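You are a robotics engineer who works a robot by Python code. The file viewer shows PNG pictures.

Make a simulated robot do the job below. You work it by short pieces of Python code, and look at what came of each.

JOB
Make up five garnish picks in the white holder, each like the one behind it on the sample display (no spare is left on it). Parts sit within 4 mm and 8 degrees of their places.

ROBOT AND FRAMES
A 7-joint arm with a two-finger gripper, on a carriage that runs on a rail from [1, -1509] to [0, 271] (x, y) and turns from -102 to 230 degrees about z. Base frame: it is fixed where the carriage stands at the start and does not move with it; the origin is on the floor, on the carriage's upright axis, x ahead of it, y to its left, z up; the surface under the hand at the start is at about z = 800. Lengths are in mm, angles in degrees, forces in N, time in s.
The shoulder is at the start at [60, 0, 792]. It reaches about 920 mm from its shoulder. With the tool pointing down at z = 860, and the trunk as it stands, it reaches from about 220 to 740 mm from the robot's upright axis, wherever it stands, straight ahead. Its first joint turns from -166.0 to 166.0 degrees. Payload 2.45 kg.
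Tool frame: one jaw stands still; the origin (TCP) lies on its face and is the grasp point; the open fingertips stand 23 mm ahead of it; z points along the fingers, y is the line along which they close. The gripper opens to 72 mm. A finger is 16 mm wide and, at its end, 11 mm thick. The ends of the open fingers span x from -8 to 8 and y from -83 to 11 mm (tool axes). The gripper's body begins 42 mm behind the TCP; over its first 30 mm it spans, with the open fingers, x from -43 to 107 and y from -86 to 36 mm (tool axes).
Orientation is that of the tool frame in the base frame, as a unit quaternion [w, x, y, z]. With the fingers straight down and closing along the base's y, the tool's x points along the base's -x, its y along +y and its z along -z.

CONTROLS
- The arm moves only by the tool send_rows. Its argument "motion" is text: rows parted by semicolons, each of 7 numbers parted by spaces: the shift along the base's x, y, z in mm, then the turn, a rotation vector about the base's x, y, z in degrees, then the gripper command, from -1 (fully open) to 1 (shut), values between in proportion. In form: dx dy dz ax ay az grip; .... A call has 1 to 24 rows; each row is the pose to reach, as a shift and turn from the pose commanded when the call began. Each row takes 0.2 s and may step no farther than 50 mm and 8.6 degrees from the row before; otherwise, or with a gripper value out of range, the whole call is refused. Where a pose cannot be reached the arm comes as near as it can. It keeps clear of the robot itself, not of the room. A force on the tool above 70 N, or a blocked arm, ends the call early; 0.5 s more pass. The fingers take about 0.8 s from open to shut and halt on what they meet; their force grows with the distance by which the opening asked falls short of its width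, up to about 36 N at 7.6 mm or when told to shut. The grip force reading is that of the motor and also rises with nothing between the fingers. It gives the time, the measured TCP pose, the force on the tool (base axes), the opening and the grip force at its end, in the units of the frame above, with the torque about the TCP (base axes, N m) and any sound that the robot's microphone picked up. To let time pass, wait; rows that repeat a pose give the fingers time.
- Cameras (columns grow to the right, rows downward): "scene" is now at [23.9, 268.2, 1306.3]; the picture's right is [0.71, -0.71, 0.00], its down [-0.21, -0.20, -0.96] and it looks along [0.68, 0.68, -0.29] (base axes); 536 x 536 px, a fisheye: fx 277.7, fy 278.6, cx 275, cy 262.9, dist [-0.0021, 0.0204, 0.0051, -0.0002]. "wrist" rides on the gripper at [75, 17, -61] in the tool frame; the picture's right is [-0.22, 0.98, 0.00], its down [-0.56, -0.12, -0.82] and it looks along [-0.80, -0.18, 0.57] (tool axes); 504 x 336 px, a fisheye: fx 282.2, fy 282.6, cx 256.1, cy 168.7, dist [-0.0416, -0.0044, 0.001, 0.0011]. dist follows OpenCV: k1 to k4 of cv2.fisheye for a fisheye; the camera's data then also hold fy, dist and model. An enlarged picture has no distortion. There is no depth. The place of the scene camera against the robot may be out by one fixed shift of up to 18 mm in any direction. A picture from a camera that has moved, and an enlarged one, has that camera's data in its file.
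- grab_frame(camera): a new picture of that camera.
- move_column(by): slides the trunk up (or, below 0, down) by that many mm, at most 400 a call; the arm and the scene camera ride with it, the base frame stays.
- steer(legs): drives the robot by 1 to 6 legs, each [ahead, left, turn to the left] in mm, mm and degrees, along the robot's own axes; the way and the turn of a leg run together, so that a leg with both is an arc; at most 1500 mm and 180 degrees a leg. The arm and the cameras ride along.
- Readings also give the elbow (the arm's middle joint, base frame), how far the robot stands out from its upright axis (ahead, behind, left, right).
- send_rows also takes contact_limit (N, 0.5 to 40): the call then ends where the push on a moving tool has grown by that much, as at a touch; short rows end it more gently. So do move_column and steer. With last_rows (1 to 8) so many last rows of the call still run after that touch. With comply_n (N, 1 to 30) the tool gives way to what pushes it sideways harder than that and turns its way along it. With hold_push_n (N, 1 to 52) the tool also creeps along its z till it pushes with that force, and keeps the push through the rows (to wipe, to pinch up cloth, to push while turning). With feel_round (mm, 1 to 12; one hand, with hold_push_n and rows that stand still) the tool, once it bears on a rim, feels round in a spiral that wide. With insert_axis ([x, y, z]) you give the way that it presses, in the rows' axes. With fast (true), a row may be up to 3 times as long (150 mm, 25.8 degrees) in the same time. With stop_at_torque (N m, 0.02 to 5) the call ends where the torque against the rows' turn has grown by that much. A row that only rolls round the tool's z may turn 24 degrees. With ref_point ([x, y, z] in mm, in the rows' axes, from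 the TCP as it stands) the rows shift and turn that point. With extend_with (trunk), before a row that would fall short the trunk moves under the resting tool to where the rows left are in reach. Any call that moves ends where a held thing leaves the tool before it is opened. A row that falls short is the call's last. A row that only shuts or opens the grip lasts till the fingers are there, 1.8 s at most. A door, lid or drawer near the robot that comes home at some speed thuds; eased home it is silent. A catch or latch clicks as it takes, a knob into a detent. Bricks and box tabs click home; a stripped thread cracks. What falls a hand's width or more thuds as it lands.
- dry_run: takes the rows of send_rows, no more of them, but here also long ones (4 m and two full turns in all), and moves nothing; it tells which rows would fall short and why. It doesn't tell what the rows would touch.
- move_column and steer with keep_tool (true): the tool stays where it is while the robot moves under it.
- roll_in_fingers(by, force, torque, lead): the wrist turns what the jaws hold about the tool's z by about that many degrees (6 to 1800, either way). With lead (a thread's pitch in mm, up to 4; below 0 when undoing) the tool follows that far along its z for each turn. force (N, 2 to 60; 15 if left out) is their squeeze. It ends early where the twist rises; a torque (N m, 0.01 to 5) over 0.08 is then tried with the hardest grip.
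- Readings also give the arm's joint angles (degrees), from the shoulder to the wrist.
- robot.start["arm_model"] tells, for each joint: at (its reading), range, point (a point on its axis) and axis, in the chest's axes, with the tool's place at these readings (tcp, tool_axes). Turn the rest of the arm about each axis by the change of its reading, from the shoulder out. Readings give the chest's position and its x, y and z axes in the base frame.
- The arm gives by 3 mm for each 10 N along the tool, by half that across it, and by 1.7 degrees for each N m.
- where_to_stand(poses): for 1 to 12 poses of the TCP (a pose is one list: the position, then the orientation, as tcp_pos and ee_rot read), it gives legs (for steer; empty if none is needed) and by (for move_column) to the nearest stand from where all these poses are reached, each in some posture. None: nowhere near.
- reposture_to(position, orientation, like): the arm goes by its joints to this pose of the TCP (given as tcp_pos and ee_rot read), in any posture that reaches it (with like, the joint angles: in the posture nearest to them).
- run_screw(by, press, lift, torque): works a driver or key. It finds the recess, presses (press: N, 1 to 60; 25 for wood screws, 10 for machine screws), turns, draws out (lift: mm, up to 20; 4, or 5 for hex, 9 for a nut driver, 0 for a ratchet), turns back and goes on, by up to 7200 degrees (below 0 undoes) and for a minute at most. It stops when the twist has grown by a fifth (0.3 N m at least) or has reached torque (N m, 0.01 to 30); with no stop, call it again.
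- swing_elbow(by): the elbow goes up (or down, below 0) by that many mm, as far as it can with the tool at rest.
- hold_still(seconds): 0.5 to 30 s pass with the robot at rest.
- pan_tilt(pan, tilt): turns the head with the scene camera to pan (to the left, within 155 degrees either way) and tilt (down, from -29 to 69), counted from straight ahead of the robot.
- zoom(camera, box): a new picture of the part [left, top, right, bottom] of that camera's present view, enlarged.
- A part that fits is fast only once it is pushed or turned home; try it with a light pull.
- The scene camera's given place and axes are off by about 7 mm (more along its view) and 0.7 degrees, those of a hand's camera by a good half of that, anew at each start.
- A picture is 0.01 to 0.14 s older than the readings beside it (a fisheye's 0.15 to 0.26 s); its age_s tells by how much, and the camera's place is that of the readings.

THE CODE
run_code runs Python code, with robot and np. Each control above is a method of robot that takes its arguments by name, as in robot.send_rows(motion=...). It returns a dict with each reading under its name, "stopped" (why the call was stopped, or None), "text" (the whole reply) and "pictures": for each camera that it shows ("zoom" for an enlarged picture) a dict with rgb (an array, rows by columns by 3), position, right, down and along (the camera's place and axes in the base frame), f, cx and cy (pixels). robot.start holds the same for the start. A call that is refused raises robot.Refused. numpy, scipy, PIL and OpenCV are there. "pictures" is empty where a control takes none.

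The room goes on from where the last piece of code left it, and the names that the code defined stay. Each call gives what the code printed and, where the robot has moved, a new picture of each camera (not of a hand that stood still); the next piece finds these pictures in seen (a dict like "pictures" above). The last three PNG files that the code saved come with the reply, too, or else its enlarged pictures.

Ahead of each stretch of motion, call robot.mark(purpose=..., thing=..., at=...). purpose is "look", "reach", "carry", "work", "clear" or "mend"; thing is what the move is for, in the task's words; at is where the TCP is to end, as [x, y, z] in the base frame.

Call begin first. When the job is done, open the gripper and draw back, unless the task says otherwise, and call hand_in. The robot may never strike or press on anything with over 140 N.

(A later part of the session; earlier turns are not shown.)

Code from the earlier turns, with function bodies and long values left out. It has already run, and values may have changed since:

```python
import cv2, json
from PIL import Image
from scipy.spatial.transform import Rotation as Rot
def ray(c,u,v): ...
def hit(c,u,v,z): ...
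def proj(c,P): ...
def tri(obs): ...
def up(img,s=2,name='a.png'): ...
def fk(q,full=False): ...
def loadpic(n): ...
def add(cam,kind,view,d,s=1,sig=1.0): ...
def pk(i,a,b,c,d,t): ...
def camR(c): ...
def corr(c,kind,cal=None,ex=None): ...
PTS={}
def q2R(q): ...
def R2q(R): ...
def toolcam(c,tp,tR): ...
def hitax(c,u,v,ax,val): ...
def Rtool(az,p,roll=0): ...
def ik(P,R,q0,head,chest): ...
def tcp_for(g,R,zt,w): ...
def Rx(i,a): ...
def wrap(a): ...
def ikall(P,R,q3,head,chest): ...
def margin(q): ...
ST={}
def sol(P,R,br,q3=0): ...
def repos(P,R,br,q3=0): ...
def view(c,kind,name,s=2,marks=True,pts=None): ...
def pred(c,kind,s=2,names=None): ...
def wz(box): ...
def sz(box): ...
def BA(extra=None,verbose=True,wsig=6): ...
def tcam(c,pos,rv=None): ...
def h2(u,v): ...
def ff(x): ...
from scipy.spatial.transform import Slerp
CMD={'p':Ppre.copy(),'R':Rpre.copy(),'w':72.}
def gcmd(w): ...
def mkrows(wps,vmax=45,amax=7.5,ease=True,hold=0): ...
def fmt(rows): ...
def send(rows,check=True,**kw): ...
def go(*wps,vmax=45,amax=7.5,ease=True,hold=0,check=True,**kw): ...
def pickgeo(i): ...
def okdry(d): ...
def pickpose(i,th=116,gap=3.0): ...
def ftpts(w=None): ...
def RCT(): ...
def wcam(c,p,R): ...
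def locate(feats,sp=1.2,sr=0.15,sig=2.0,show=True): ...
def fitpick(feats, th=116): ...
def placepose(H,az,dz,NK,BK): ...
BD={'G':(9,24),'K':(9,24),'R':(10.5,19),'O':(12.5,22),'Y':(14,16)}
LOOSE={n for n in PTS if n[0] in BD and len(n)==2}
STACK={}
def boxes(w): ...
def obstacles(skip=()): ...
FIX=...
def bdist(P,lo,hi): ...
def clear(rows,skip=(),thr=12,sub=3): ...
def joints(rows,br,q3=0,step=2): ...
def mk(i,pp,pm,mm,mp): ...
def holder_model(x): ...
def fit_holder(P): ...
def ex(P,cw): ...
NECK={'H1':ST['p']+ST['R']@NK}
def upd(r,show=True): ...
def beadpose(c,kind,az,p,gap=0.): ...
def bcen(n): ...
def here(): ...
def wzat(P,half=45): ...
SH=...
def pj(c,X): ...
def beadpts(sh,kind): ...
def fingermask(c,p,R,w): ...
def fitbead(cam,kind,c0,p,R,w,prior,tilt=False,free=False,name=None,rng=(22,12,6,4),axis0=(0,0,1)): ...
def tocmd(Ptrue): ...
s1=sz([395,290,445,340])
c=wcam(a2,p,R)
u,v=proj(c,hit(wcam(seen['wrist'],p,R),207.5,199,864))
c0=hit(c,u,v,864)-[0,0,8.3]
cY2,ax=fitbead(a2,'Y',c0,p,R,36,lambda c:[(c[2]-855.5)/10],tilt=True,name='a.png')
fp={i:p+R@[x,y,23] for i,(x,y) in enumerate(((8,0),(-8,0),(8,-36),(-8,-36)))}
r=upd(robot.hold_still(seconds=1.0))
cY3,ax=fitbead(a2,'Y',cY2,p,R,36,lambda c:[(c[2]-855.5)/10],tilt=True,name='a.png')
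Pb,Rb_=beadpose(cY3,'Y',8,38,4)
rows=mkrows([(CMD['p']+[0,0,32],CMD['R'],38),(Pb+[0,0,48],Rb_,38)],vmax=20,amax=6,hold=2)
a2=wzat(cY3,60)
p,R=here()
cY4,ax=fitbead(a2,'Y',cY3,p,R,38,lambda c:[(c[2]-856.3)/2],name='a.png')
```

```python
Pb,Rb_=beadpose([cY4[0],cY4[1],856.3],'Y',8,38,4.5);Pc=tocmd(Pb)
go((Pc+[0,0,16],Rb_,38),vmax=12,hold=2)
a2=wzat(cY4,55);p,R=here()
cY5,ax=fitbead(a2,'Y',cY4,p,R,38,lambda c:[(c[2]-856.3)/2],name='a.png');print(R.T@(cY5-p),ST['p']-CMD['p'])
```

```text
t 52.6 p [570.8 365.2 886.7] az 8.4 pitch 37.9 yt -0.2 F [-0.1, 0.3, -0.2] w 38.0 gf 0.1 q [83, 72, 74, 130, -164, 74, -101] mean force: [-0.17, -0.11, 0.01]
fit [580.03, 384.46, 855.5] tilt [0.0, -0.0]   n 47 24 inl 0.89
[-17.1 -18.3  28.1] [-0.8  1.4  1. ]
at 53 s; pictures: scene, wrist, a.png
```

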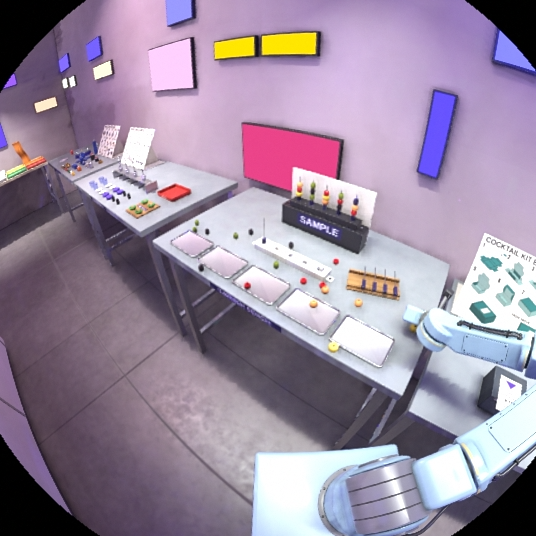

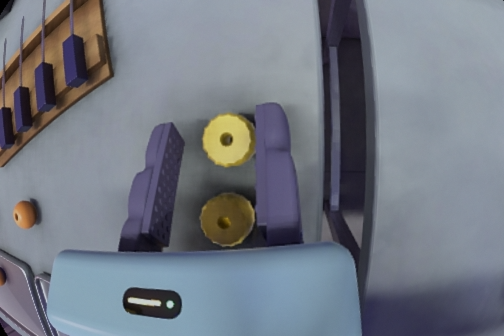

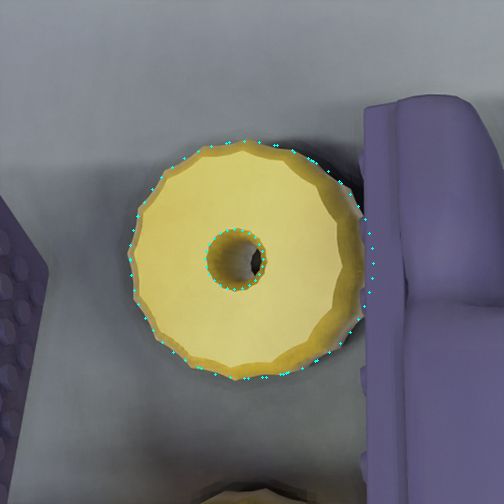

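```python
Pb,Rb_=beadpose(cY5,'Y',8,38,4.0);Pc=tocmd(Pb)
go((Pc,Rb_,38),vmax=4,hold=2,ease=False,contact_limit=2.5)
a2=wzat(cY5,55);p,R=here()
cY6,ax=fitbead(a2,'Y',cY5,p,R,38,lambda c:[(c[2]-855.5)/3],name='a.png');print(R.T@(cY6-p),ST['p']-CMD['p'],Pc)
```

```text
DRY: would fall short: row 2, 3, 4, 5, 6, 7 (row 2: joint 5 at its end (1 is at the shoulder); short by 4.0 mm and 0.0 degrees; another posture of the arm reaches the last pose; with extend_with the robot looks for a place from which the rows are in reach)
Traceback (most recent call last):
  File "code50", line 2, in <module>
    go((Pc,Rb_,38),vmax=4,hold=2,ease=False,contact_limit=2.5)
    ~~^^^^^^^^^^^^^^^^^^^^^^^^^^^^^^^^^^^^^^^^^^^^^^^^^^^^^^^^
  File "code25", line 41, in go
    def go(*wps,vmax=45,amax=7.5,ease=True,hold=0,check=True,**kw): return send(mkrows(wps,vmax,amax,ease,hold),check,**kw)
                                                                           ~~~~^^^^^^^^^^^^^^^^^^^^^^^^^^^^^^^^^^^^^^^^^^^^
  File "code25", line 36, in send
    if not okdry(d): print('DRY:',d['text']);raise Exception('dry run')
                                             ^^^^^^^^^^^^^^^^^^^^^^^^^^
Exception: dry run
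at 53 s; pictures: scene, wrist
```

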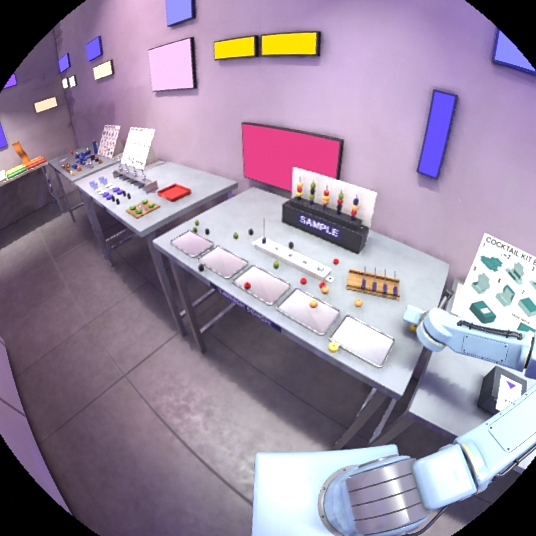

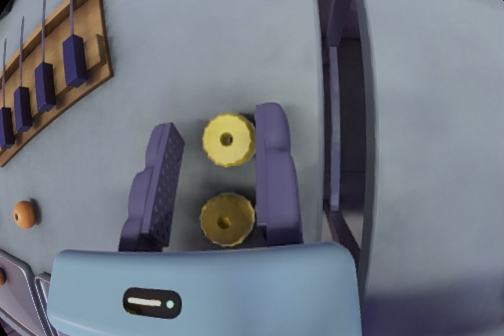

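```python
for az in (15,8,0,-8,-16):
    P,R_=beadpose(cY5,'Y',az,38,4.0);s=str(az)
    for q3 in (0,30,55,74,90):
        o,e=ikall(P,R_,q3,ST['head'],ST['chest']);s+=' | '+str(o[1].round(0).astype(int)[[1,4,5,6]].tolist())
    print(s)
for az in (2,-4,-10):
    P,R_=beadpose(cY5,'Y',az,38,4.0);print(az,robot.dry_run(motion=fmt(mkrows([(tocmd(P),R_,38)],vmax=5,amax=4,ease=False)))['text'][:120])
print(ST['r']['elbow'])
```

```text
15 | [40, 154, 48, -9] | [45, 172, 46, -40] | [57, -171, 53, -74] | [76, -165, 67, -106] | [97, -168, 86, -135]
8 | [40, 165, 49, -12] | [44, -179, 51, -42] | [57, -169, 61, -73] | [76, -167, 77, -103] | [97, -174, 96, -133]
0 | [40, 178, 49, -15] | [44, -170, 57, -44] | [57, -166, 70, -73] | [76, -170, 88, -101] | [97, 179, 108, -131]
-8 | [40, -169, 49, -18] | [45, -161, 61, -45] | [57, -162, 78, -72] | [76, -171, 99, -99] | [97, 172, 120, -131]
-16 | [41, -156, 50, -22] | [45, -153, 66, -46] | [58, -158, 86, -71] | [76, -172, 109, -98] | [97, 164, 133, -132]
2 would fall short: row 2, 3, 4 (row 2: joint 5 at its end (1 is at the shoulder); short by 5.0 mm and 1.0 degrees; anothe
-4 would fall short: row 2, 3 (row 2: joint 5 at its end (1 is at the shoulder); short by 5.0 mm and 3.0 degrees; another p
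-10 every row is in reach
[346.5, 54.3, 1126.0]
at 53 s; pictures: scene, wrist
```

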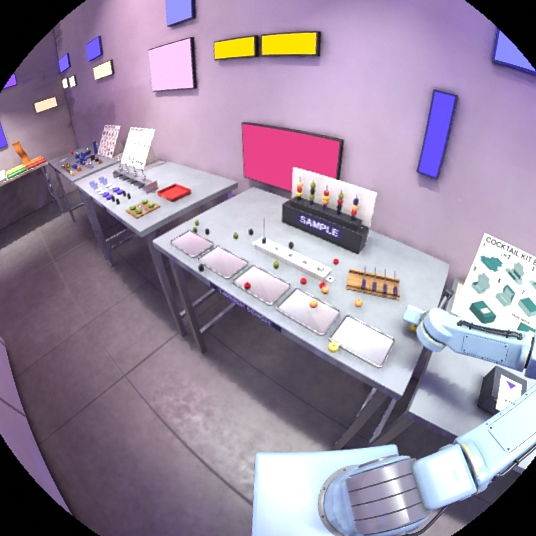

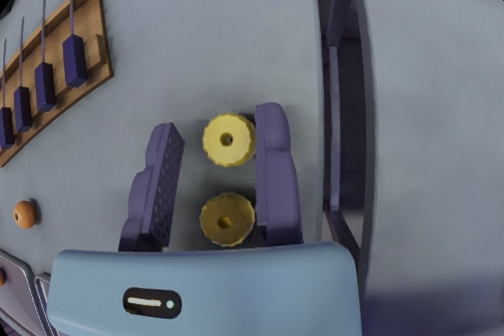

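```python
PTS['Yc']=cY5+[0,0,8.3]
Pb,Rb_=beadpose(cY5,'Y',-15,38,4.5);Pc=tocmd(Pb)
rows=mkrows([(Pc+[0,0,17],Rb_,38)],vmax=10,amax=5,hold=1);clear(rows,skip=('Yc',));send(rows)
go((Pc,Rb_,38),vmax=4,hold=2,ease=False,contact_limit=2.5)
a2=wzat(cY5,55);p,R=here()
cY6,ax=fitbead(a2,'Y',cY5,p,R,38,lambda c:[(c[2]-855.5)/3],name='a.png');print(R.T@(cY6-p),ST['p']-CMD['p'],Pc)
```

```text
clearance {}
t 54.6 p [565.3 370.  885.5] az -14.7 pitch 37.8 yt 0.1 F [-0.1, 0.4, 0.6] w 38.0 gf 0.1 q [69, 62, 64, 128, -160, 92, -81]
t 56.3 p [565.2 369.8 870.5] az -14.7 pitch 37.8 yt 0.1 F [0.0, 0.8, -0.1] w 38.0 gf 0.1 q [67, 62, 61, 128, -161, 90, -78] stopped in row 6: the force on the tool changed by as much as was aske
fit [580.36, 383.96, 854.87] tilt [0.0, -0.0]   n 48 24 inl 0.81
[ -5.5 -17.6  18.3] [0. 0. 0.] [565.5 368.9 868.3]
at 56 s; pictures: scene, wrist, a.png
```

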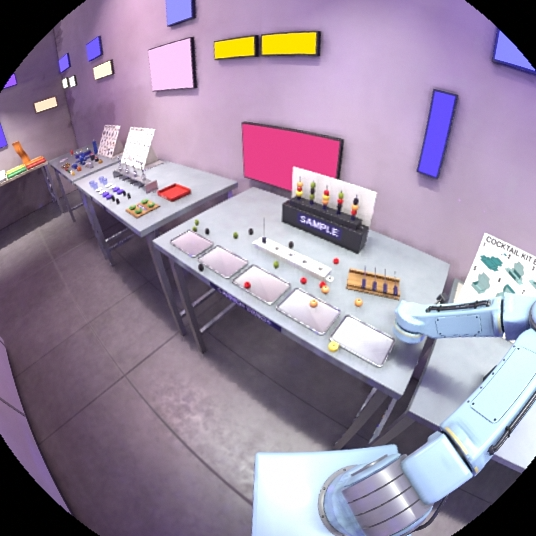

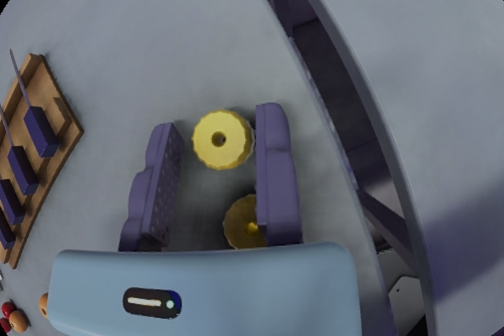

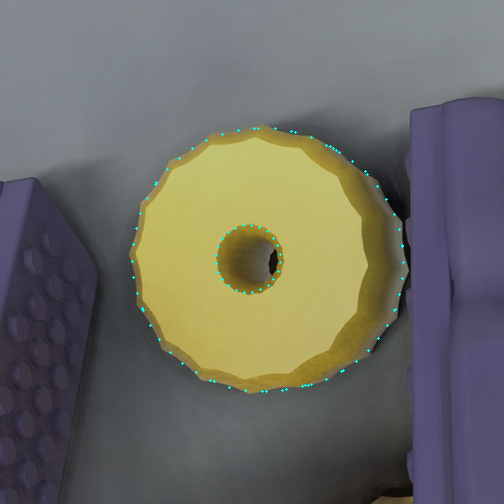

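```python
robot.mark(purpose='reach',thing='yellow piece for the first pick',at=CMD['p'].tolist())
R0=CMD['R'];Pc=CMD['p']-R0[:,1]*3.5+[0,0,0.4]
send([(Pc,R0,31),(Pc,R0,27),(Pc,R0,23),(Pc,R0,23),(Pc,R0,23)])
a2=wzat(cY5,55);p,R=here();w=ST['r']['grip_width']
cY7,ax=fitbead(a2,'Y',cY6,p,R,w,lambda c:[(c[2]-855.5)/5],tilt=True,name='a.png');print(R.T@(cY7-p))
```

```text
t 57.5 p [565.8 373.8 871.1] az -14.8 pitch 37.9 yt 0.1 F [0.1, 0.4, 0.3] w 24.9 gf 6.7 q [66, 62, 61, 128, -161, 91, -78] mean force: [0.16, -0.16, 0.05]
fit [579.92, 383.86, 855.67] tilt [1.3, -0.6]   n 32 24 inl 0.89
[ -5.4 -13.6  18. ]
at 58 s; pictures: scene, wrist, a.png
```

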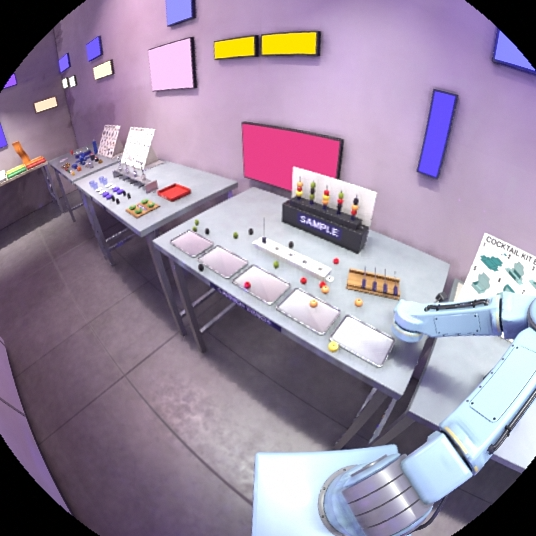

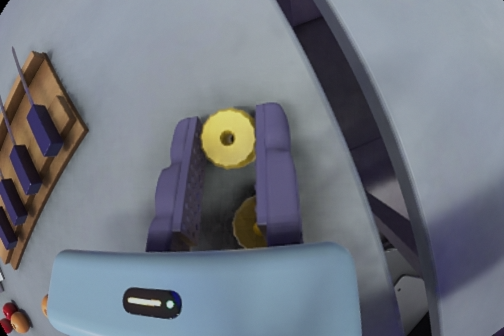

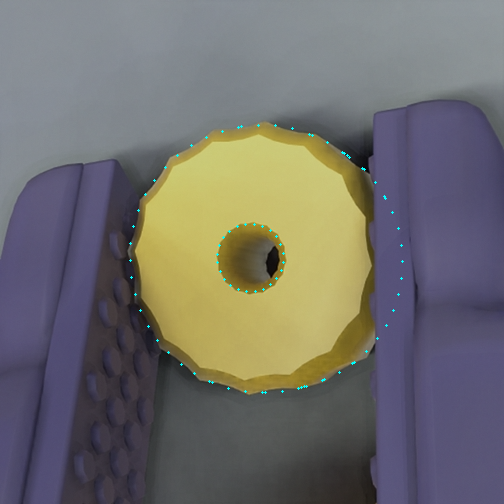

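```python
SH['Y']=[13.1,8.05,11.25,3.2];BD['Y']=(13.1,16.1);ZT=850.4
for k in PTS: PTS[k]=PTS[k]+[0,0,3.7]
FIX['table']=([325,335,800],[960,1400,ZT]);FIX['trays']=([355,415,840],[466,1303,860.6]);FIX['holder']=([544,711,840],[595,1012,874.3])
c_,ax=fitbead(a2,'Y',cY7,p,R,w,lambda c:[((R.T@(c-p))[1]+12.8)/.3],tilt=True)
HB=dict(name='Yc',kind='Y',c=R.T@(c_-p),ax=R.T@np.array([0,0,1.]));print(HB);LOOSE.discard('Yc')
TIP={'H1':NECK['H1']+[0,0,85]}
def holdpose(center,az,p=38):
    R=Rtool(az,p);a=R@HB['ax'];R=Rot.align_vectors([[0,0,1]],[a])[0].as_matrix()@R
    return np.array(center)-R@HB['c'],R
def fw(az): return np.array([np.cos(np.radians(az)),np.sin(np.radians(az)),0])
az=27;hh=SH['Y'][1]
Ph,Rh=holdpose(TIP['H1']+[0,0,hh+12]-24*fw(az),az)
rows=mkrows([(CMD['p']+[0,0,50],CMD['R'],23),(np.array([560,480,985]),Rtool(-12,38),23),(np.array([530,800,1010]),Rtool(12,38),23),(Ph,Rh,23)],vmax=45,hold=2)
print(len(rows));joints(rows,1,q3=20,step=4);clear(rows)
P2_,R2_=holdpose(TIP['H1']+[0,0,hh+5],az)
print(robot.dry_run(motion=fmt(rows+[(P2_,R2_,23),(P2_-[0,0,45],R2_,23),(P2_-[0,0,90],R2_,23)]))['text'])
```

```text
fit [579.4, 383.08, 859.32] tilt [1.6, -0.6]   n 32 24 inl 0.91
{'name': 'Yc', 'kind': 'Y', 'c': array([ -2.7, -12.7,  15.5]), 'ax': array([ 0.8,  0. , -0.6])}
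18
0 [  38.   39.   20.  128. -150.   56.  -39.] 0.0
4 [  21.   29.   20.  119. -119.   49.  -59.] 0.0
8 [   5.   36.   20.  102. -107.   50.  -75.] 0.0
12 [  -8.   49.   20.   73.  -94.   48. -101.] 0.0
16 [ -13.   61.   20.   46.  -79.   48. -126.] 0.0
17 [ -13.   61.   20.   46.  -79.   48. -126.] 0.0
clearance {('fix', 'table'): (7.6, 0), ('mov', 'table'): (7.5, 0)}
every row is in reach
at 58 s; pictures: scene, wrist
```

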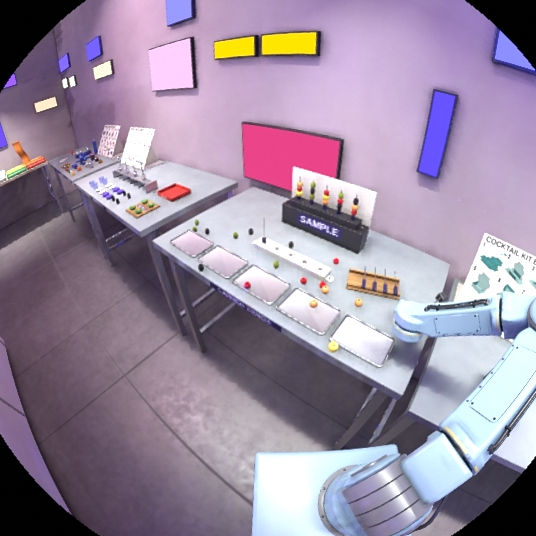

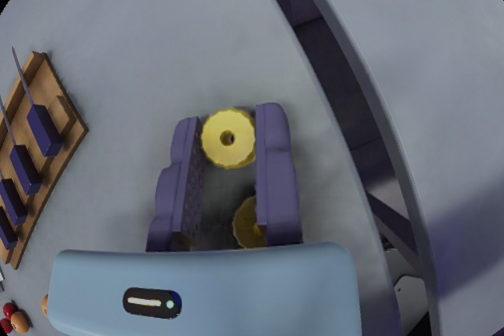

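```python
def mkrows(wps,vmax=45,amax=7.5,ease=True,hold=0):
    P=[CMD['p']]+[np.array(w[0],float) for w in wps];Rs=[CMD['R']]+[w[1] for w in wps];W=[CMD['w']]+[w[2] for w in wps]
    L=[max(np.linalg.norm(P[i+1]-P[i])/vmax,np.degrees(Rot.from_matrix(Rs[i+1]@Rs[i].T).magnitude())/amax,1e-3) for i in range(len(wps))]
    S=np.concatenate([[0],np.cumsum(L)]);T=S[-1]
    if ease and T>1.2:
        st=[.35,.7,.7,.4,.15] if T>3 else [.5,.6,.25]
        while T/sum(st)>1.0: st.insert(2 if T>3 else 1,1.)
        st=np.array(st);ss=np.cumsum(st)*T/st.sum()
    else:
        n=max(1,int(np.ceil(T-1e-6)));ss=np.arange(1,n+1)*T/n
    sl=Slerp(S,Rot.from_matrix(np.array(Rs)));out=[]
    for s in np.minimum(ss,T):
        out.append((np.array([np.interp(s,S,[p[k] for p in P]) for k in range(3)]),sl(s).as_matrix(),np.interp(s,S,W)))
    return out+[out[-1]]*hold
robot.mark(purpose='carry',thing='yellow piece onto the first pick',at=holdpose(NECK['H1']+[0,0,hh],az)[0].tolist())
go((CMD['p']+[0,0,50],CMD['R'],23),(np.array([560,480,985]),Rtool(-12,38),23),(np.array([530,800,1012]),Rtool(12,38),23),(Ph,Rh,23),vmax=45,hold=2)
def vw(c,name,pts,s=2):
    cc=wcam(c,*here());im=cv2.resize(np.ascontiguousarray(c['rgb']),None,fx=s,fy=s,interpolation=cv2.INTER_CUBIC);o=[]
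    for P in pts:
        u,v=(proj(cc,P)+.5)*s-.5;cv2.circle(im,(int(round(u)),int(round(v))),2 if s>1 else 1,(0,255,255),-1);o.append((round(u),round(v)))
    Image.fromarray(im).save(name);return o
p,R=here();a1=wzat((TIP['H1']+p+R@HB['c'])/2,70);print(vw(a1,'a.png',[TIP['H1'],NECK['H1'],p+R@(HB['c']+hh*HB['ax'])]))
```

```text
t 61.7 p [ 544.4  954.6 1009.4] az 27.2 pitch 37.8 yt 0.0 F [0.8, 0.6, 0.2] w 24.9 gf 6.9 q [0, 73, 71, 47, -132, 73, -133] mean force: [-0.03, 0.27, 0.01]
[(540, 419), (705, 559), (482, 708)]
at 62 s; pictures: scene, wrist, a.png
```

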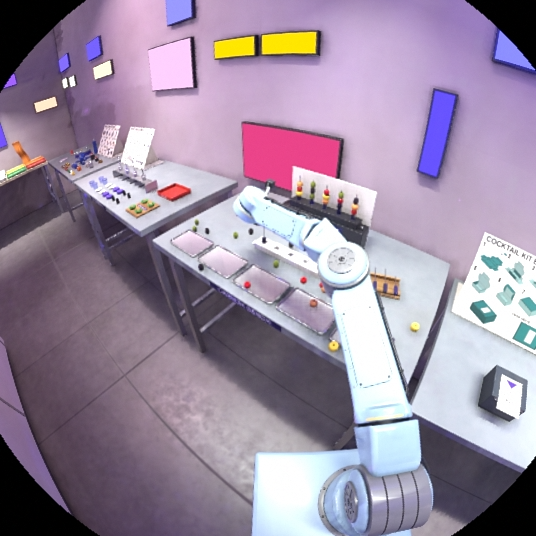

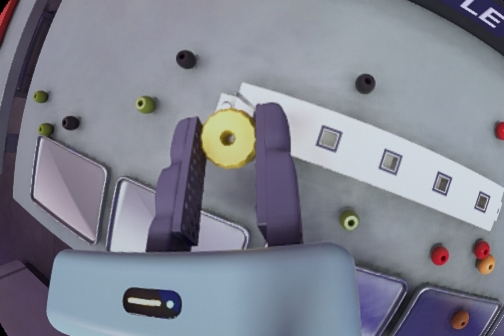

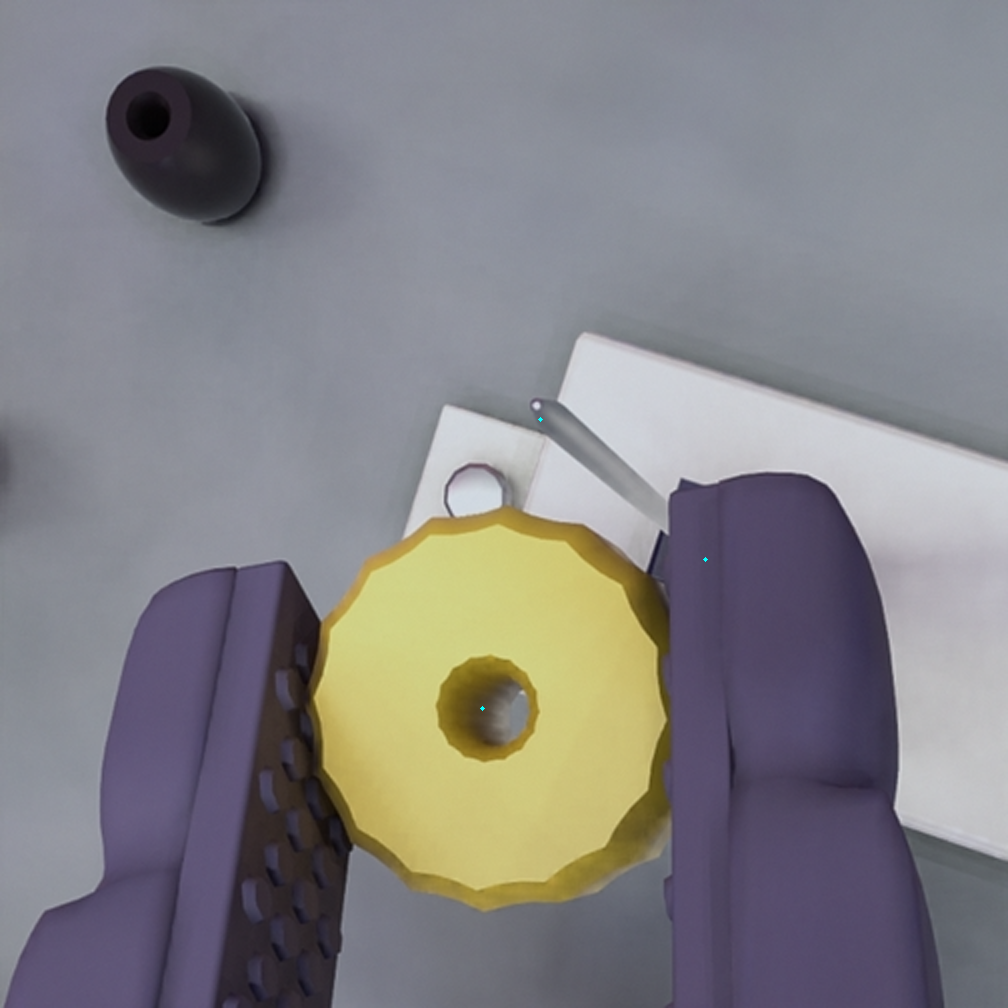

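```python
def tipat(c,uv,z): return hit(wcam(c,*here()),*h2(*uv),z)
tip=tipat(a1,(537,405),TIP['H1'][2]);print(tip,TIP['H1'])
p,R=here();ctop=hit(wcam(a1,p,R),*h2(487,708),(p+R@(HB['c']+hh*HB['ax']))[2]);HB['c']=R.T@(ctop-p)-hh*HB['ax'];print(HB['c'])
bot=p+R@(HB['c']-hh*HB['ax']);d=tip-bot
go((CMD['p']+d+[0,0,7],CMD['R'],23),(CMD['p']+d+[0,0,3],CMD['R'],23),vmax=12,hold=2)
p,R=here();bot=p+R@(HB['c']-hh*HB['ax']);print('tip-bot',tip-bot)
a1=wzat(bot,42);print(vw(a1,'a.png',[tip,bot,NECK['H1']]))
```

```text
[570.6 981.6 978.5] [569.7 981.  978.5]
[ -2.7 -12.4  15.5]
t 63.2 p [ 567.7  966.  1002.5] az 27.2 pitch 37.8 yt 0.0 F [0.0, -0.4, -0.3] w 24.9 gf 6.9 q [-5, 76, 71, 33, -128, 68, -140] mean force: [0.05, 0.55, -0.02]
tip-bot [-0.5  0.  -3.9]
[(544, 542), (526, 526), (842, 606)]
at 63 s; pictures: scene, wrist, a.png
```

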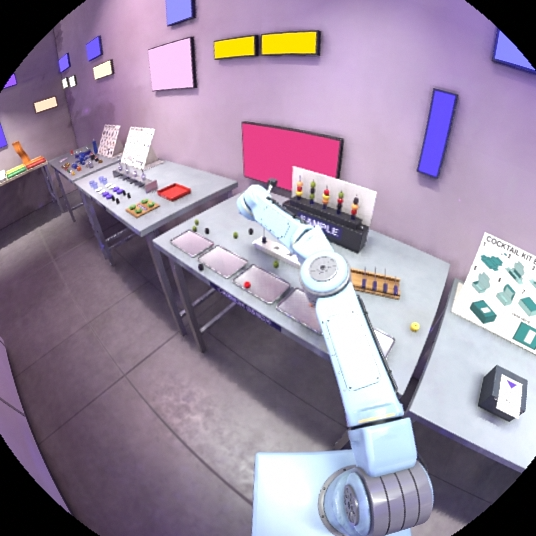

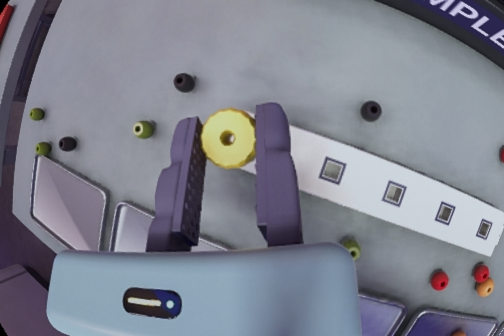

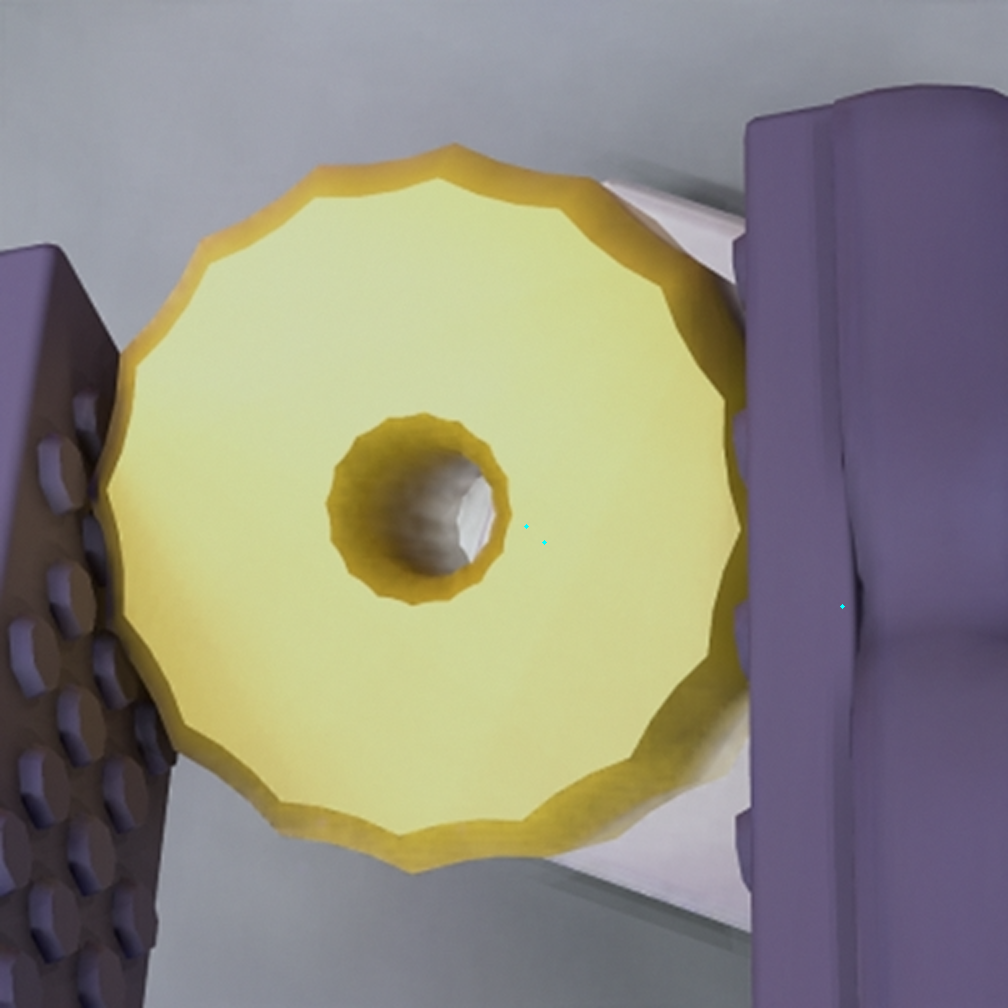

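```python
go((CMD['p']+[0,0,-24],CMD['R'],23),vmax=4,ease=False,hold=2,contact_limit=2.5)
p,R=here();bot=p+R@(HB['c']-hh*HB['ax'])
a1=wzat(bot,42);print(vw(a1,'a.png',[tip,bot+[0,0,2*hh]],s=1))
```

```text
t 65.0 p [567.  965.2 976.8] az 27.2 pitch 37.8 yt 0.0 F [-0.6, -0.7, -0.1] w 24.9 gf 6.4 q [-4, 77, 70, 36, -129, 67, -136] mean force: [-0.26, 0.34, -0.24]
[(183, 250), (209, 253)]
at 65 s; pictures: scene, wrist, a.png
```

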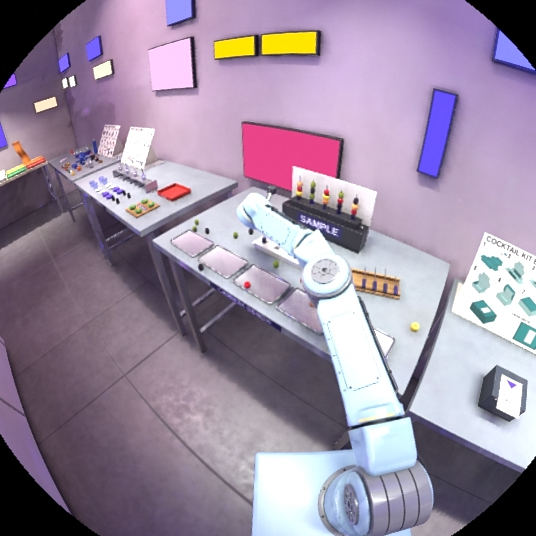

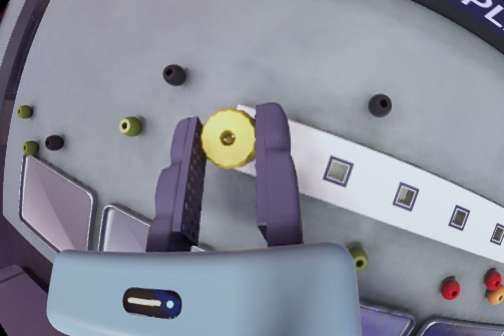

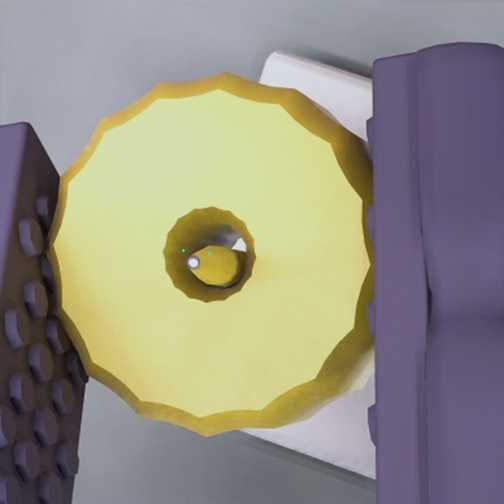

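```python
dz=NECK['H1'][2]+0.5-bot[2]
go((CMD['p']+[-0.8,-1.0,dz],CMD['R'],23),vmax=5,ease=False,contact_limit=3)
print(ST['p']+ST['R']@(HB['c']-hh*HB['ax']))
a1=wz([140,40,310,210]);view(a1,'w','a.png',s=1,marks=False)
```

```text
t 68.1 p [566.1 964.4 915.3] az 27.2 pitch 37.8 yt 0.0 F [-0.5, 0.6, -0.1] w 24.9 gf 7.5 q [-3, 82, 69, 40, -134, 64, -129]
[569.9 980.2 895.6]
at 68 s; pictures: scene, wrist, a.png
```

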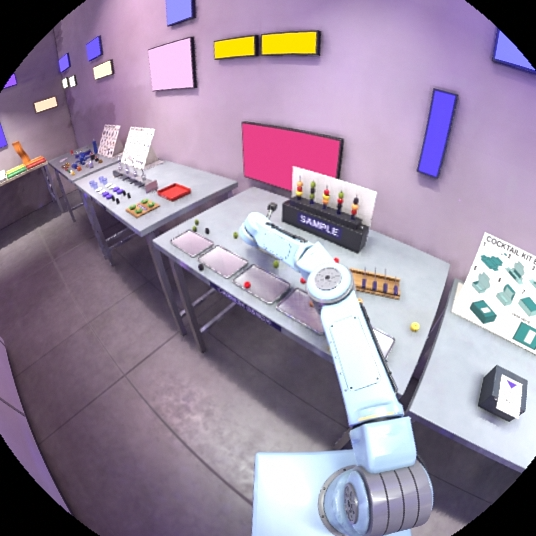

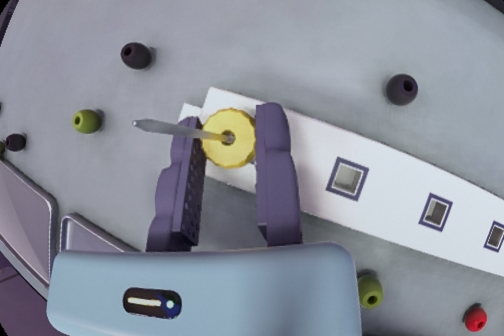

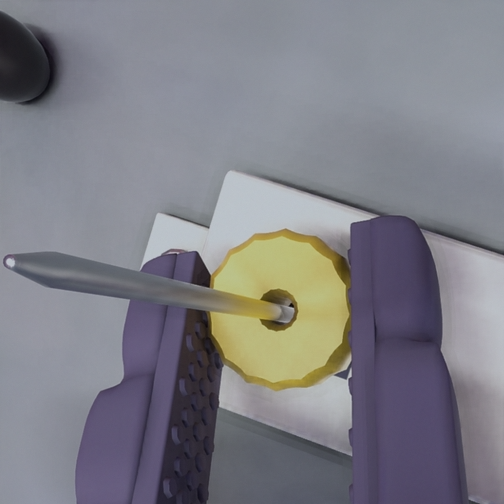

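```python
def release(thing,extra=10,back=36):
    R0=CMD['R'];w=ST['r']['grip_width'];f=R0[:,2].copy();f[2]=0;f/=np.linalg.norm(f);P0=CMD['p']+R0[:,1]*extra*.42
    robot.mark(purpose='clear',thing=thing,at=(P0-f*back+[0,0,20]).tolist())
    send([(CMD['p']+R0[:,1]*1,R0,w+4),(P0,R0,w+extra),(P0-f*8+[0,0,2],R0,w+extra),(P0-f*22+[0,0,9],R0,w+extra),(P0-f*back+[0,0,20],R0,w+extra)],check=False)
GX={'Y':(-3.2,16.0),'R':(-2.2,16.5),'O':(-1.0,16.0),'G':(0,16.0),'K':(0,16.0)}
def bc(n): return np.array([PTS[n][0],PTS[n][1],ZT+SH[n[0]][1]+(BZ.get(n,0))])
BZ={'Ot':4.0,'Rt':4.0}
def hover(n,az,via,thing,p=38,h=42,br=1,**kw):
    k=n[0];Pb,R=beadpose(bc(n),k,az,p,4.5);w=2*BD[k][0]+10
    rows=mkrows([(np.array(v[0],float),Rtool(*v[1:]),w) for v in via]+[(Pb+[0,0,h+25],R,w),(Pb+[0,0,h],R,w)],hold=2,**kw)
    ext=rows+[(Pb+[0,0,h/2],R,w),(Pb,R,w)]
    clear(ext,skip=(n,'table'));d=robot.dry_run(motion=fmt(ext if len(ext)<=24 else ext[len(ext)-24:]))
    if not okdry(d): print(d['text']);joints(ext,br,ST['q'][2],3);raise Exception('dry')
    robot.mark(purpose='reach',thing=thing,at=Pb.tolist());send(rows,check=False);HB.update(name=n,kind=k,az=az,p=p)
def look(free=False,name='a.png',sz_=1.5,rng=(22,12,6,4),tilt=False):
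    n=HB['name'];c0=bc(n);a=wzat(c0,50);p,R=here();z0=c0[2]
    c,ax=fitbead(a,n[0],c0,p,R,ST['r']['grip_width'],lambda c:[(c[2]-z0)/(.3 if free else sz_)],free=free,name=name,rng=rng,tilt=tilt)
    print(' moved',(c-c0).round(1),'tool',(R.T@(c-p)).round(1));HB['w']=c;HB['pic']=a;return c
release('yellow piece');STACK['H1'].append('Yc')
hover('Rc',28,[([520,900,975],27,38),([560,760,975],28,38)],'red cherry for the first pick')
look(free=True)
```

```text
t 69.6 p [535.5 943.7 935.1] az 27.2 pitch 37.8 yt 0.0 F [0.5, -0.3, 0.0] w 34.8 gf 0.0 q [3, 76, 68, 57, -138, 71, -121]
clearance {('block', 'holder'): (6.3, 14), ('ring', 'holder'): (11.7, 14)}
t 72.3 p [653.  708.9 912.6] az 28.2 pitch 37.9 yt 0.0 F [-0.6, -0.3, -0.2] w 30.4 gf 0.1 q [38, 74, 72, 87, -143, 60, -116] mean force: [-0.5, -0.02, 0.1]
fit [655.24, 723.73, 859.41] tilt [0.0, 0.0] shape [10.62, 8.76, 5.64, 3.33] n 30 21 inl 1.0
 moved [-0.6 -0.8  0. ] tool [-36.2 -13.3  40.7]
at 72 s; pictures: scene, wrist, a.png
```

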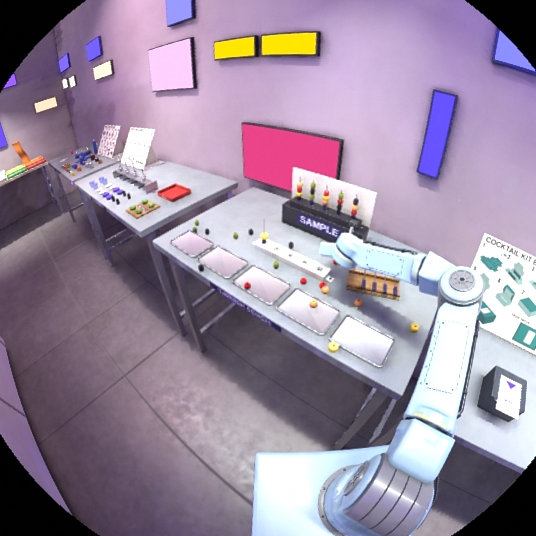

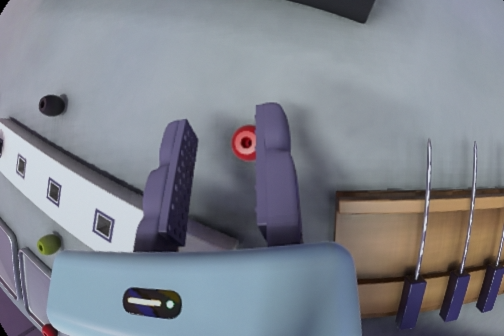

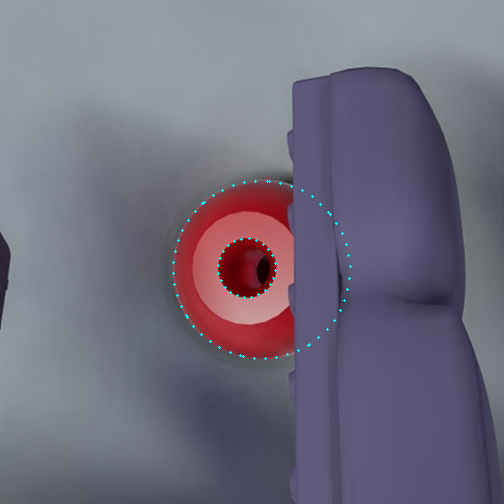

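```python
SH['R']=[10.45,8.7,6.3,3.25];BD['R']=(10.45,17.4)
def descend(up=0.8,name='a.png'):
    k=HB['kind'];c=HB['w'].copy();c[2]=bc(HB['name'])[2];PTS[HB['name']][:2]=c[:2]
    Pb,R=beadpose(c,k,HB['az'],HB['p'],4.0);Pc=tocmd(Pb)+[0,0,up];w=CMD['w'];h=CMD['p'][2]-Pc[2]
    rows=[(Pc+[0,0,z],R,w) for z in (h*.85,h*.62,h*.4,h*.24,h*.13,h*.06,h*.02,0,0,0)]
    send(rows,contact_limit=3);return look(name=name,sz_=2.5,rng=(14,8,4))
descend()
```

```text
t 74.9 p [651.4 705.  872.4] az 28.2 pitch 37.9 yt 0.0 F [0.1, 0.4, -0.5] w 30.4 gf 0.0 q [38, 77, 70, 88, -147, 59, -112] mean force: [0.36, -0.39, -0.29]
fit [655.66, 723.94, 861.65] tilt [-0.0, -0.0]   n 53 24 inl 1.0
 moved [0.4 0.2 2.6] tool [ -0.5 -15.1  16.7]
at 75 s; pictures: scene, wrist, a.png
```

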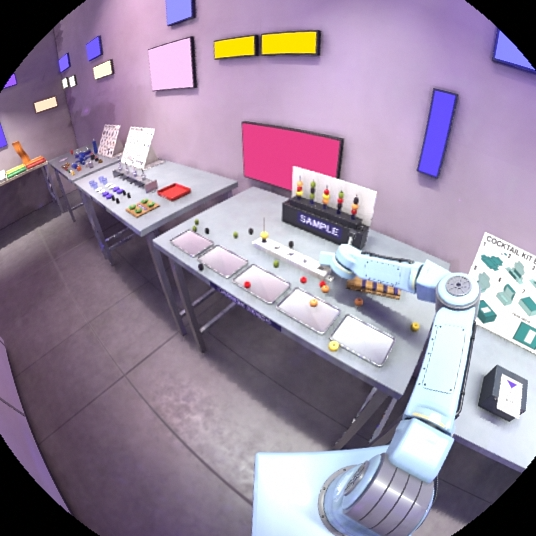

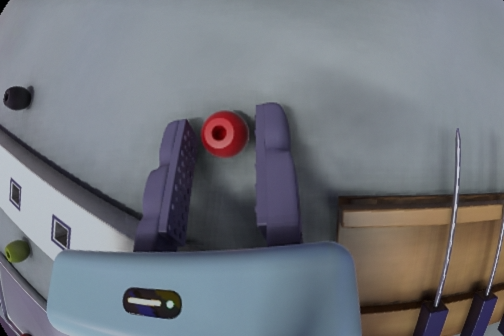

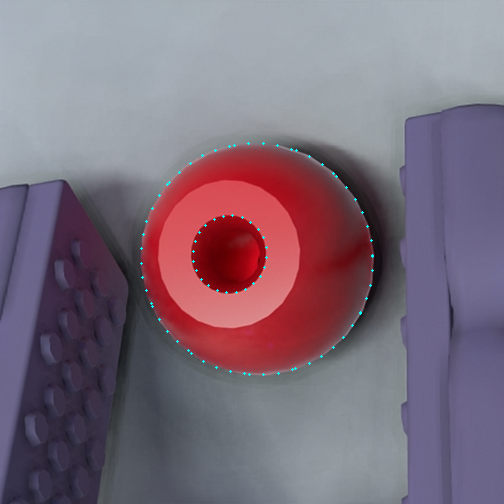

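```python
def grip(gap=None,sq=2.8,name='a.png'):
    k=HB['kind'];p,R=here();r=SH[k][0]
    if gap is None: gap=-(R.T@(HB['w']-p))[1]-r
    R0=CMD['R'];Pc=CMD['p']-R0[:,1]*gap;D=2*r;wc=D-1-sq
    send([(CMD['p']-R0[:,1]*gap*.7,R0,D+5),(Pc,R0,D+3),(Pc,R0,D+1),(Pc,R0,wc),(Pc,R0,wc),(Pc,R0,wc)],check=False)
    p,R=here();a=wzat(HB['w'],45);w=ST['r']['grip_width']
    c,ax=fitbead(a,k,HB['w'],p,R,w,lambda c:[((R.T@(c-p))[1]+r-.3)/.4],tilt=True,name=name,rng=(12,6,4))
    HB.update(c=R.T@(c-p),ax=R.T@ax);LOOSE.discard(HB['name']);print(' in hand',HB['c'].round(1),'axis in tool',HB['ax'].round(3).tolist(),'tilt',np.degrees(np.arccos(ax[2])).round(1))
SH['R']=[10.53,8.7,6.3,3.3];grip(4.8)
```

```text
t 76.7 p [650.6 708.4 871.3] az 28.2 pitch 38.1 yt 0.1 F [-0.1, 0.6, 1.0] w 20.4 gf 14.2 q [38, 77, 70, 87, -147, 59, -112] mean force: [-0.13, 0.09, -0.01]
fit [656.25, 723.35, 860.7] tilt [-0.9, -0.2]   n 29 24 inl 1.0
 in hand [ -0.9 -10.3  16.8] axis in tool [0.79, -0.013, -0.613] tilt 0.9
at 77 s; pictures: scene, wrist, a.png
```

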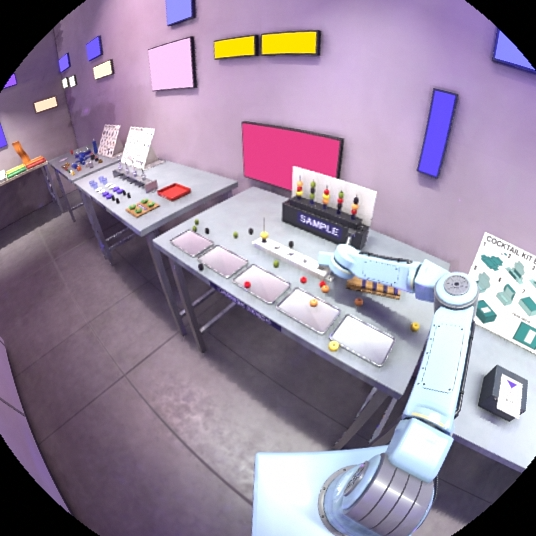

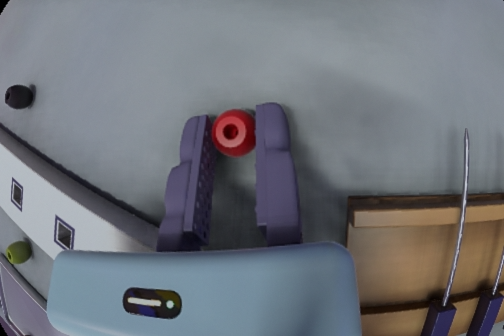

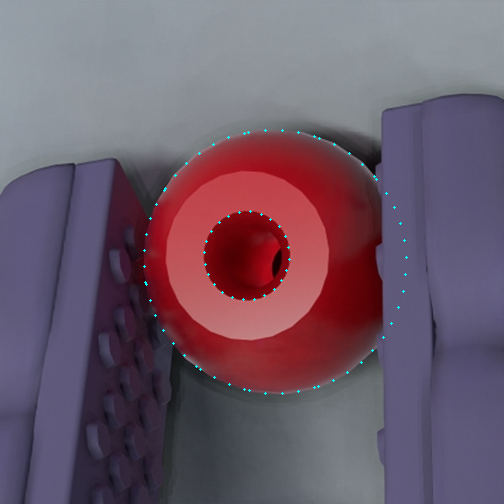

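```python
def stacktop(s): return NECK[s][2]+sum(2*SH[b[0]][1] for b in STACK[s])
def carry(s,az,via,thing,**kw):
    hh=SH[HB['kind']][1];Ph,Rh=holdpose(TIP[s]+[0,0,hh+12]-22*fw(az),az,HB['p']);w=CMD['w']
    rows=mkrows([(CMD['p']+[0,0,45],CMD['R'],w)]+[(np.array(v[0],float),Rtool(*v[1:]),w) for v in via]+[(Ph,Rh,w)],hold=2,**kw)
    Pe,_=holdpose([TIP[s][0],TIP[s][1],stacktop(s)+hh],az,HB['p']);P2,_=holdpose(TIP[s]+[0,0,hh+5],az,HB['p'])
    clear(rows,skip=('table',));ext=rows+[(P2,Rh,w),((P2+Pe)/2,Rh,w),(Pe,Rh,w)];clear(ext,skip=('table',s))
    d=robot.dry_run(motion=fmt(ext[-24:]))
    if not okdry(d): print(d['text']);joints(ext,1,ST['q'][2],3);raise Exception('dry')
    robot.mark(purpose='carry',thing=thing,at=Pe.tolist());send(rows,check=False);HB['s']=s
    p,R=here();a=wzat((TIP[s]+p+R@HB['c'])/2,48);HB['pic']=a
    print('predicted tip, hole',vw(a,'a.png',[TIP[s],p+R@(HB['c']+hh*HB['ax'])],s=1))
def thread(uv,hole=None):
    s=HB['s'];hh=SH[HB['kind']][1];a=HB['pic'];p,R=here();c=wcam(a,p,R);w=CMD['w'];R0=CMD['R']
    tip=hit(c,*uv,TIP[s][2]);print('tip',tip,'was',TIP[s]);TIP[s]=tip
    if hole is not None:
        top=p+R@(HB['c']+hh*HB['ax']);HB['c']=HB['c']+R.T@(hit(c,*hole,top[2])-top)
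    d=tip-(p+R@(HB['c']-hh*HB['ax']));P0=CMD['p']+d
    go((P0+[0,0,8],R0,w),(P0+[0,0,4],R0,w),vmax=11,hold=1,check=False)
    r=send([(P0-[0,0,z],R0,w) for z in (1,-0,3,7,12,17,2*hh+5,2*hh+5) if z!=1],check=False,contact_limit=2.5)
    p,R=here();a=wzat(p+R@HB['c'],42);vw(a,'b.png',[],s=1)
    if r['stopped']: return False
    zb=(ST['p']+ST['R']@(HB['c']-hh*HB['ax']))[2];z1=stacktop(s)+0.3
    lean=(NECK[s]-TIP[s])*(TIP[s][2]-z1)/85;lean[2]=0
    if zb>z1+2: r=go((CMD['p']+lean+[0,0,z1-zb-0.7],R0,w),vmax=5,ease=False,check=False,contact_limit=3)
    zb=(ST['p']+ST['R']@(HB['c']-hh*HB['ax']))[2];print('bottom over stack',round(zb-stacktop(s),1))
    return zb-stacktop(s)<4.5
carry('H1',27,[([600,760,1000],27,38),([540,900,1012],27,38)],'red cherry onto the first pick')
```

```text
clearance {}
clearance {}
t 79.5 p [ 546.9  955.7 1008.6] az 27.1 pitch 37.7 yt -0.5 F [-0.5, -0.1, -1.0] w 20.4 gf 14.7 q [-1, 72, 69, 46, -130, 71, -132] mean force: [0.82, -0.24, -0.24]
predicted tip, hole [(268, 183), (229, 361)]
at 79 s; pictures: scene, wrist, a.png
```

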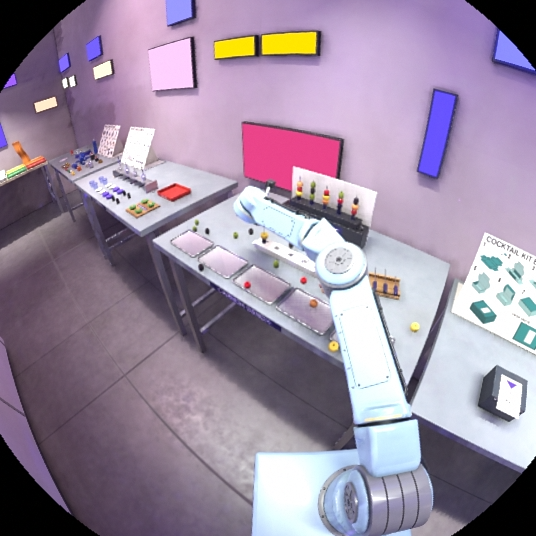

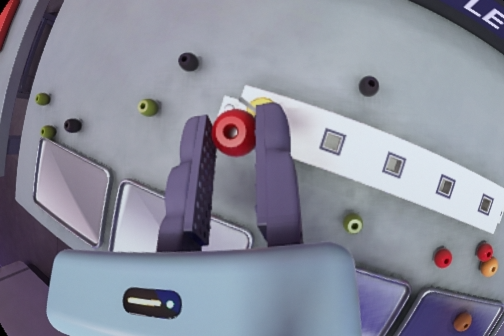

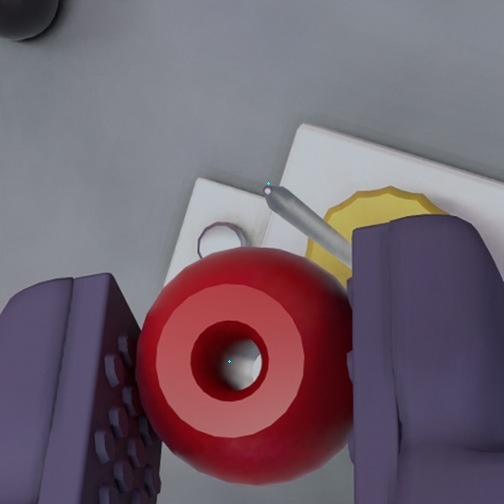

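```python
ok=thread((267.5,191))
if ok:
    release('red cherry');STACK['H1'].append('Rc')
    for az in (20,30,42,52):
        P,R_=beadpose(bc('Oa'),'O',az,38,4);print(az,[sol(P,R_,1,q3)[0].round(0)[4:].tolist() for q3 in (30,50,70)])
    hover('Oa',42,[([510,880,985],30,38),([500,720,975],40,38)],'orange melon ball for the first pick')
    look(free=True)
```

```text
tip [568.9 980.8 978.5] was [569.7 981.  978.5]
t 80.5 p [ 562.6  967.3 1002.7] az 27.1 pitch 37.7 yt -0.5 F [0.5, 0.4, -0.7] w 20.4 gf 14.3 q [-5, 75, 69, 36, -127, 68, -138]
t 82.3 p [560.4 965.7 975. ] az 27.1 pitch 37.7 yt -0.5 F [-0.1, 0.5, 1.0] w 20.4 gf 13.8 q [-3, 77, 71, 39, -132, 68, -134]
t 85.3 p [561.3 966.2 932.2] az 27.0 pitch 37.6 yt -0.7 F [0.5, 0.0, 2.0] w 20.4 gf 13.6 q [-3, 80, 68, 41, -133, 65, -128] stopped in row 10: the force on the tool changed by as much as was ask
bottom over stack 3.2
t 86.9 p [531.4 946.9 950.6] az 26.8 pitch 37.5 yt -0.6 F [-0.3, 0.1, 0.0] w 30.4 gf 0.0 q [2, 74, 66, 57, -134, 69, -120]
20 [[-151.0, 56.0, -52.0], [-154.0, 70.0, -71.0], [-163.0, 90.0, -95.0]]
30 [[-162.0, 49.0, -49.0], [-159.0, 60.0, -71.0], [-162.0, 78.0, -97.0]]
42 [[-176.0, 40.0, -43.0], [-164.0, 47.0, -71.0], [-160.0, 62.0, -101.0]]
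52 [[169.0, 33.0, -35.0], [-169.0, 36.0, -70.0], [-155.0, 49.0, -106.0]]
clearance {('mov', 'Rb'): (7.9, 14), ('block', 'Ot'): (4.4, 14), ('cube', 'trays'): (3.4, 14), ('mov', 'trays'): (9.7, 14)}
t 89.5 p [510.4 662.  913.8] az 41.8 pitch 38.1 yt 0.0 F [0.4, -0.7, -0.7] w 35.5 gf 0.1 q [49, 68, 74, 119, -153, 61, -104] mean force: [-0.06, 0.2, -0.09]
fit [507.67, 683.36, 861.4] tilt [0.0, -0.0] shape [12.21, 10.69, 5.88, 3.3] n 36 24 inl 1.0
 moved [-0.2  0.2  0. ] tool [-33.9 -17.6  41.9]
at 90 s; pictures: scene, wrist, b.png, a.png
```

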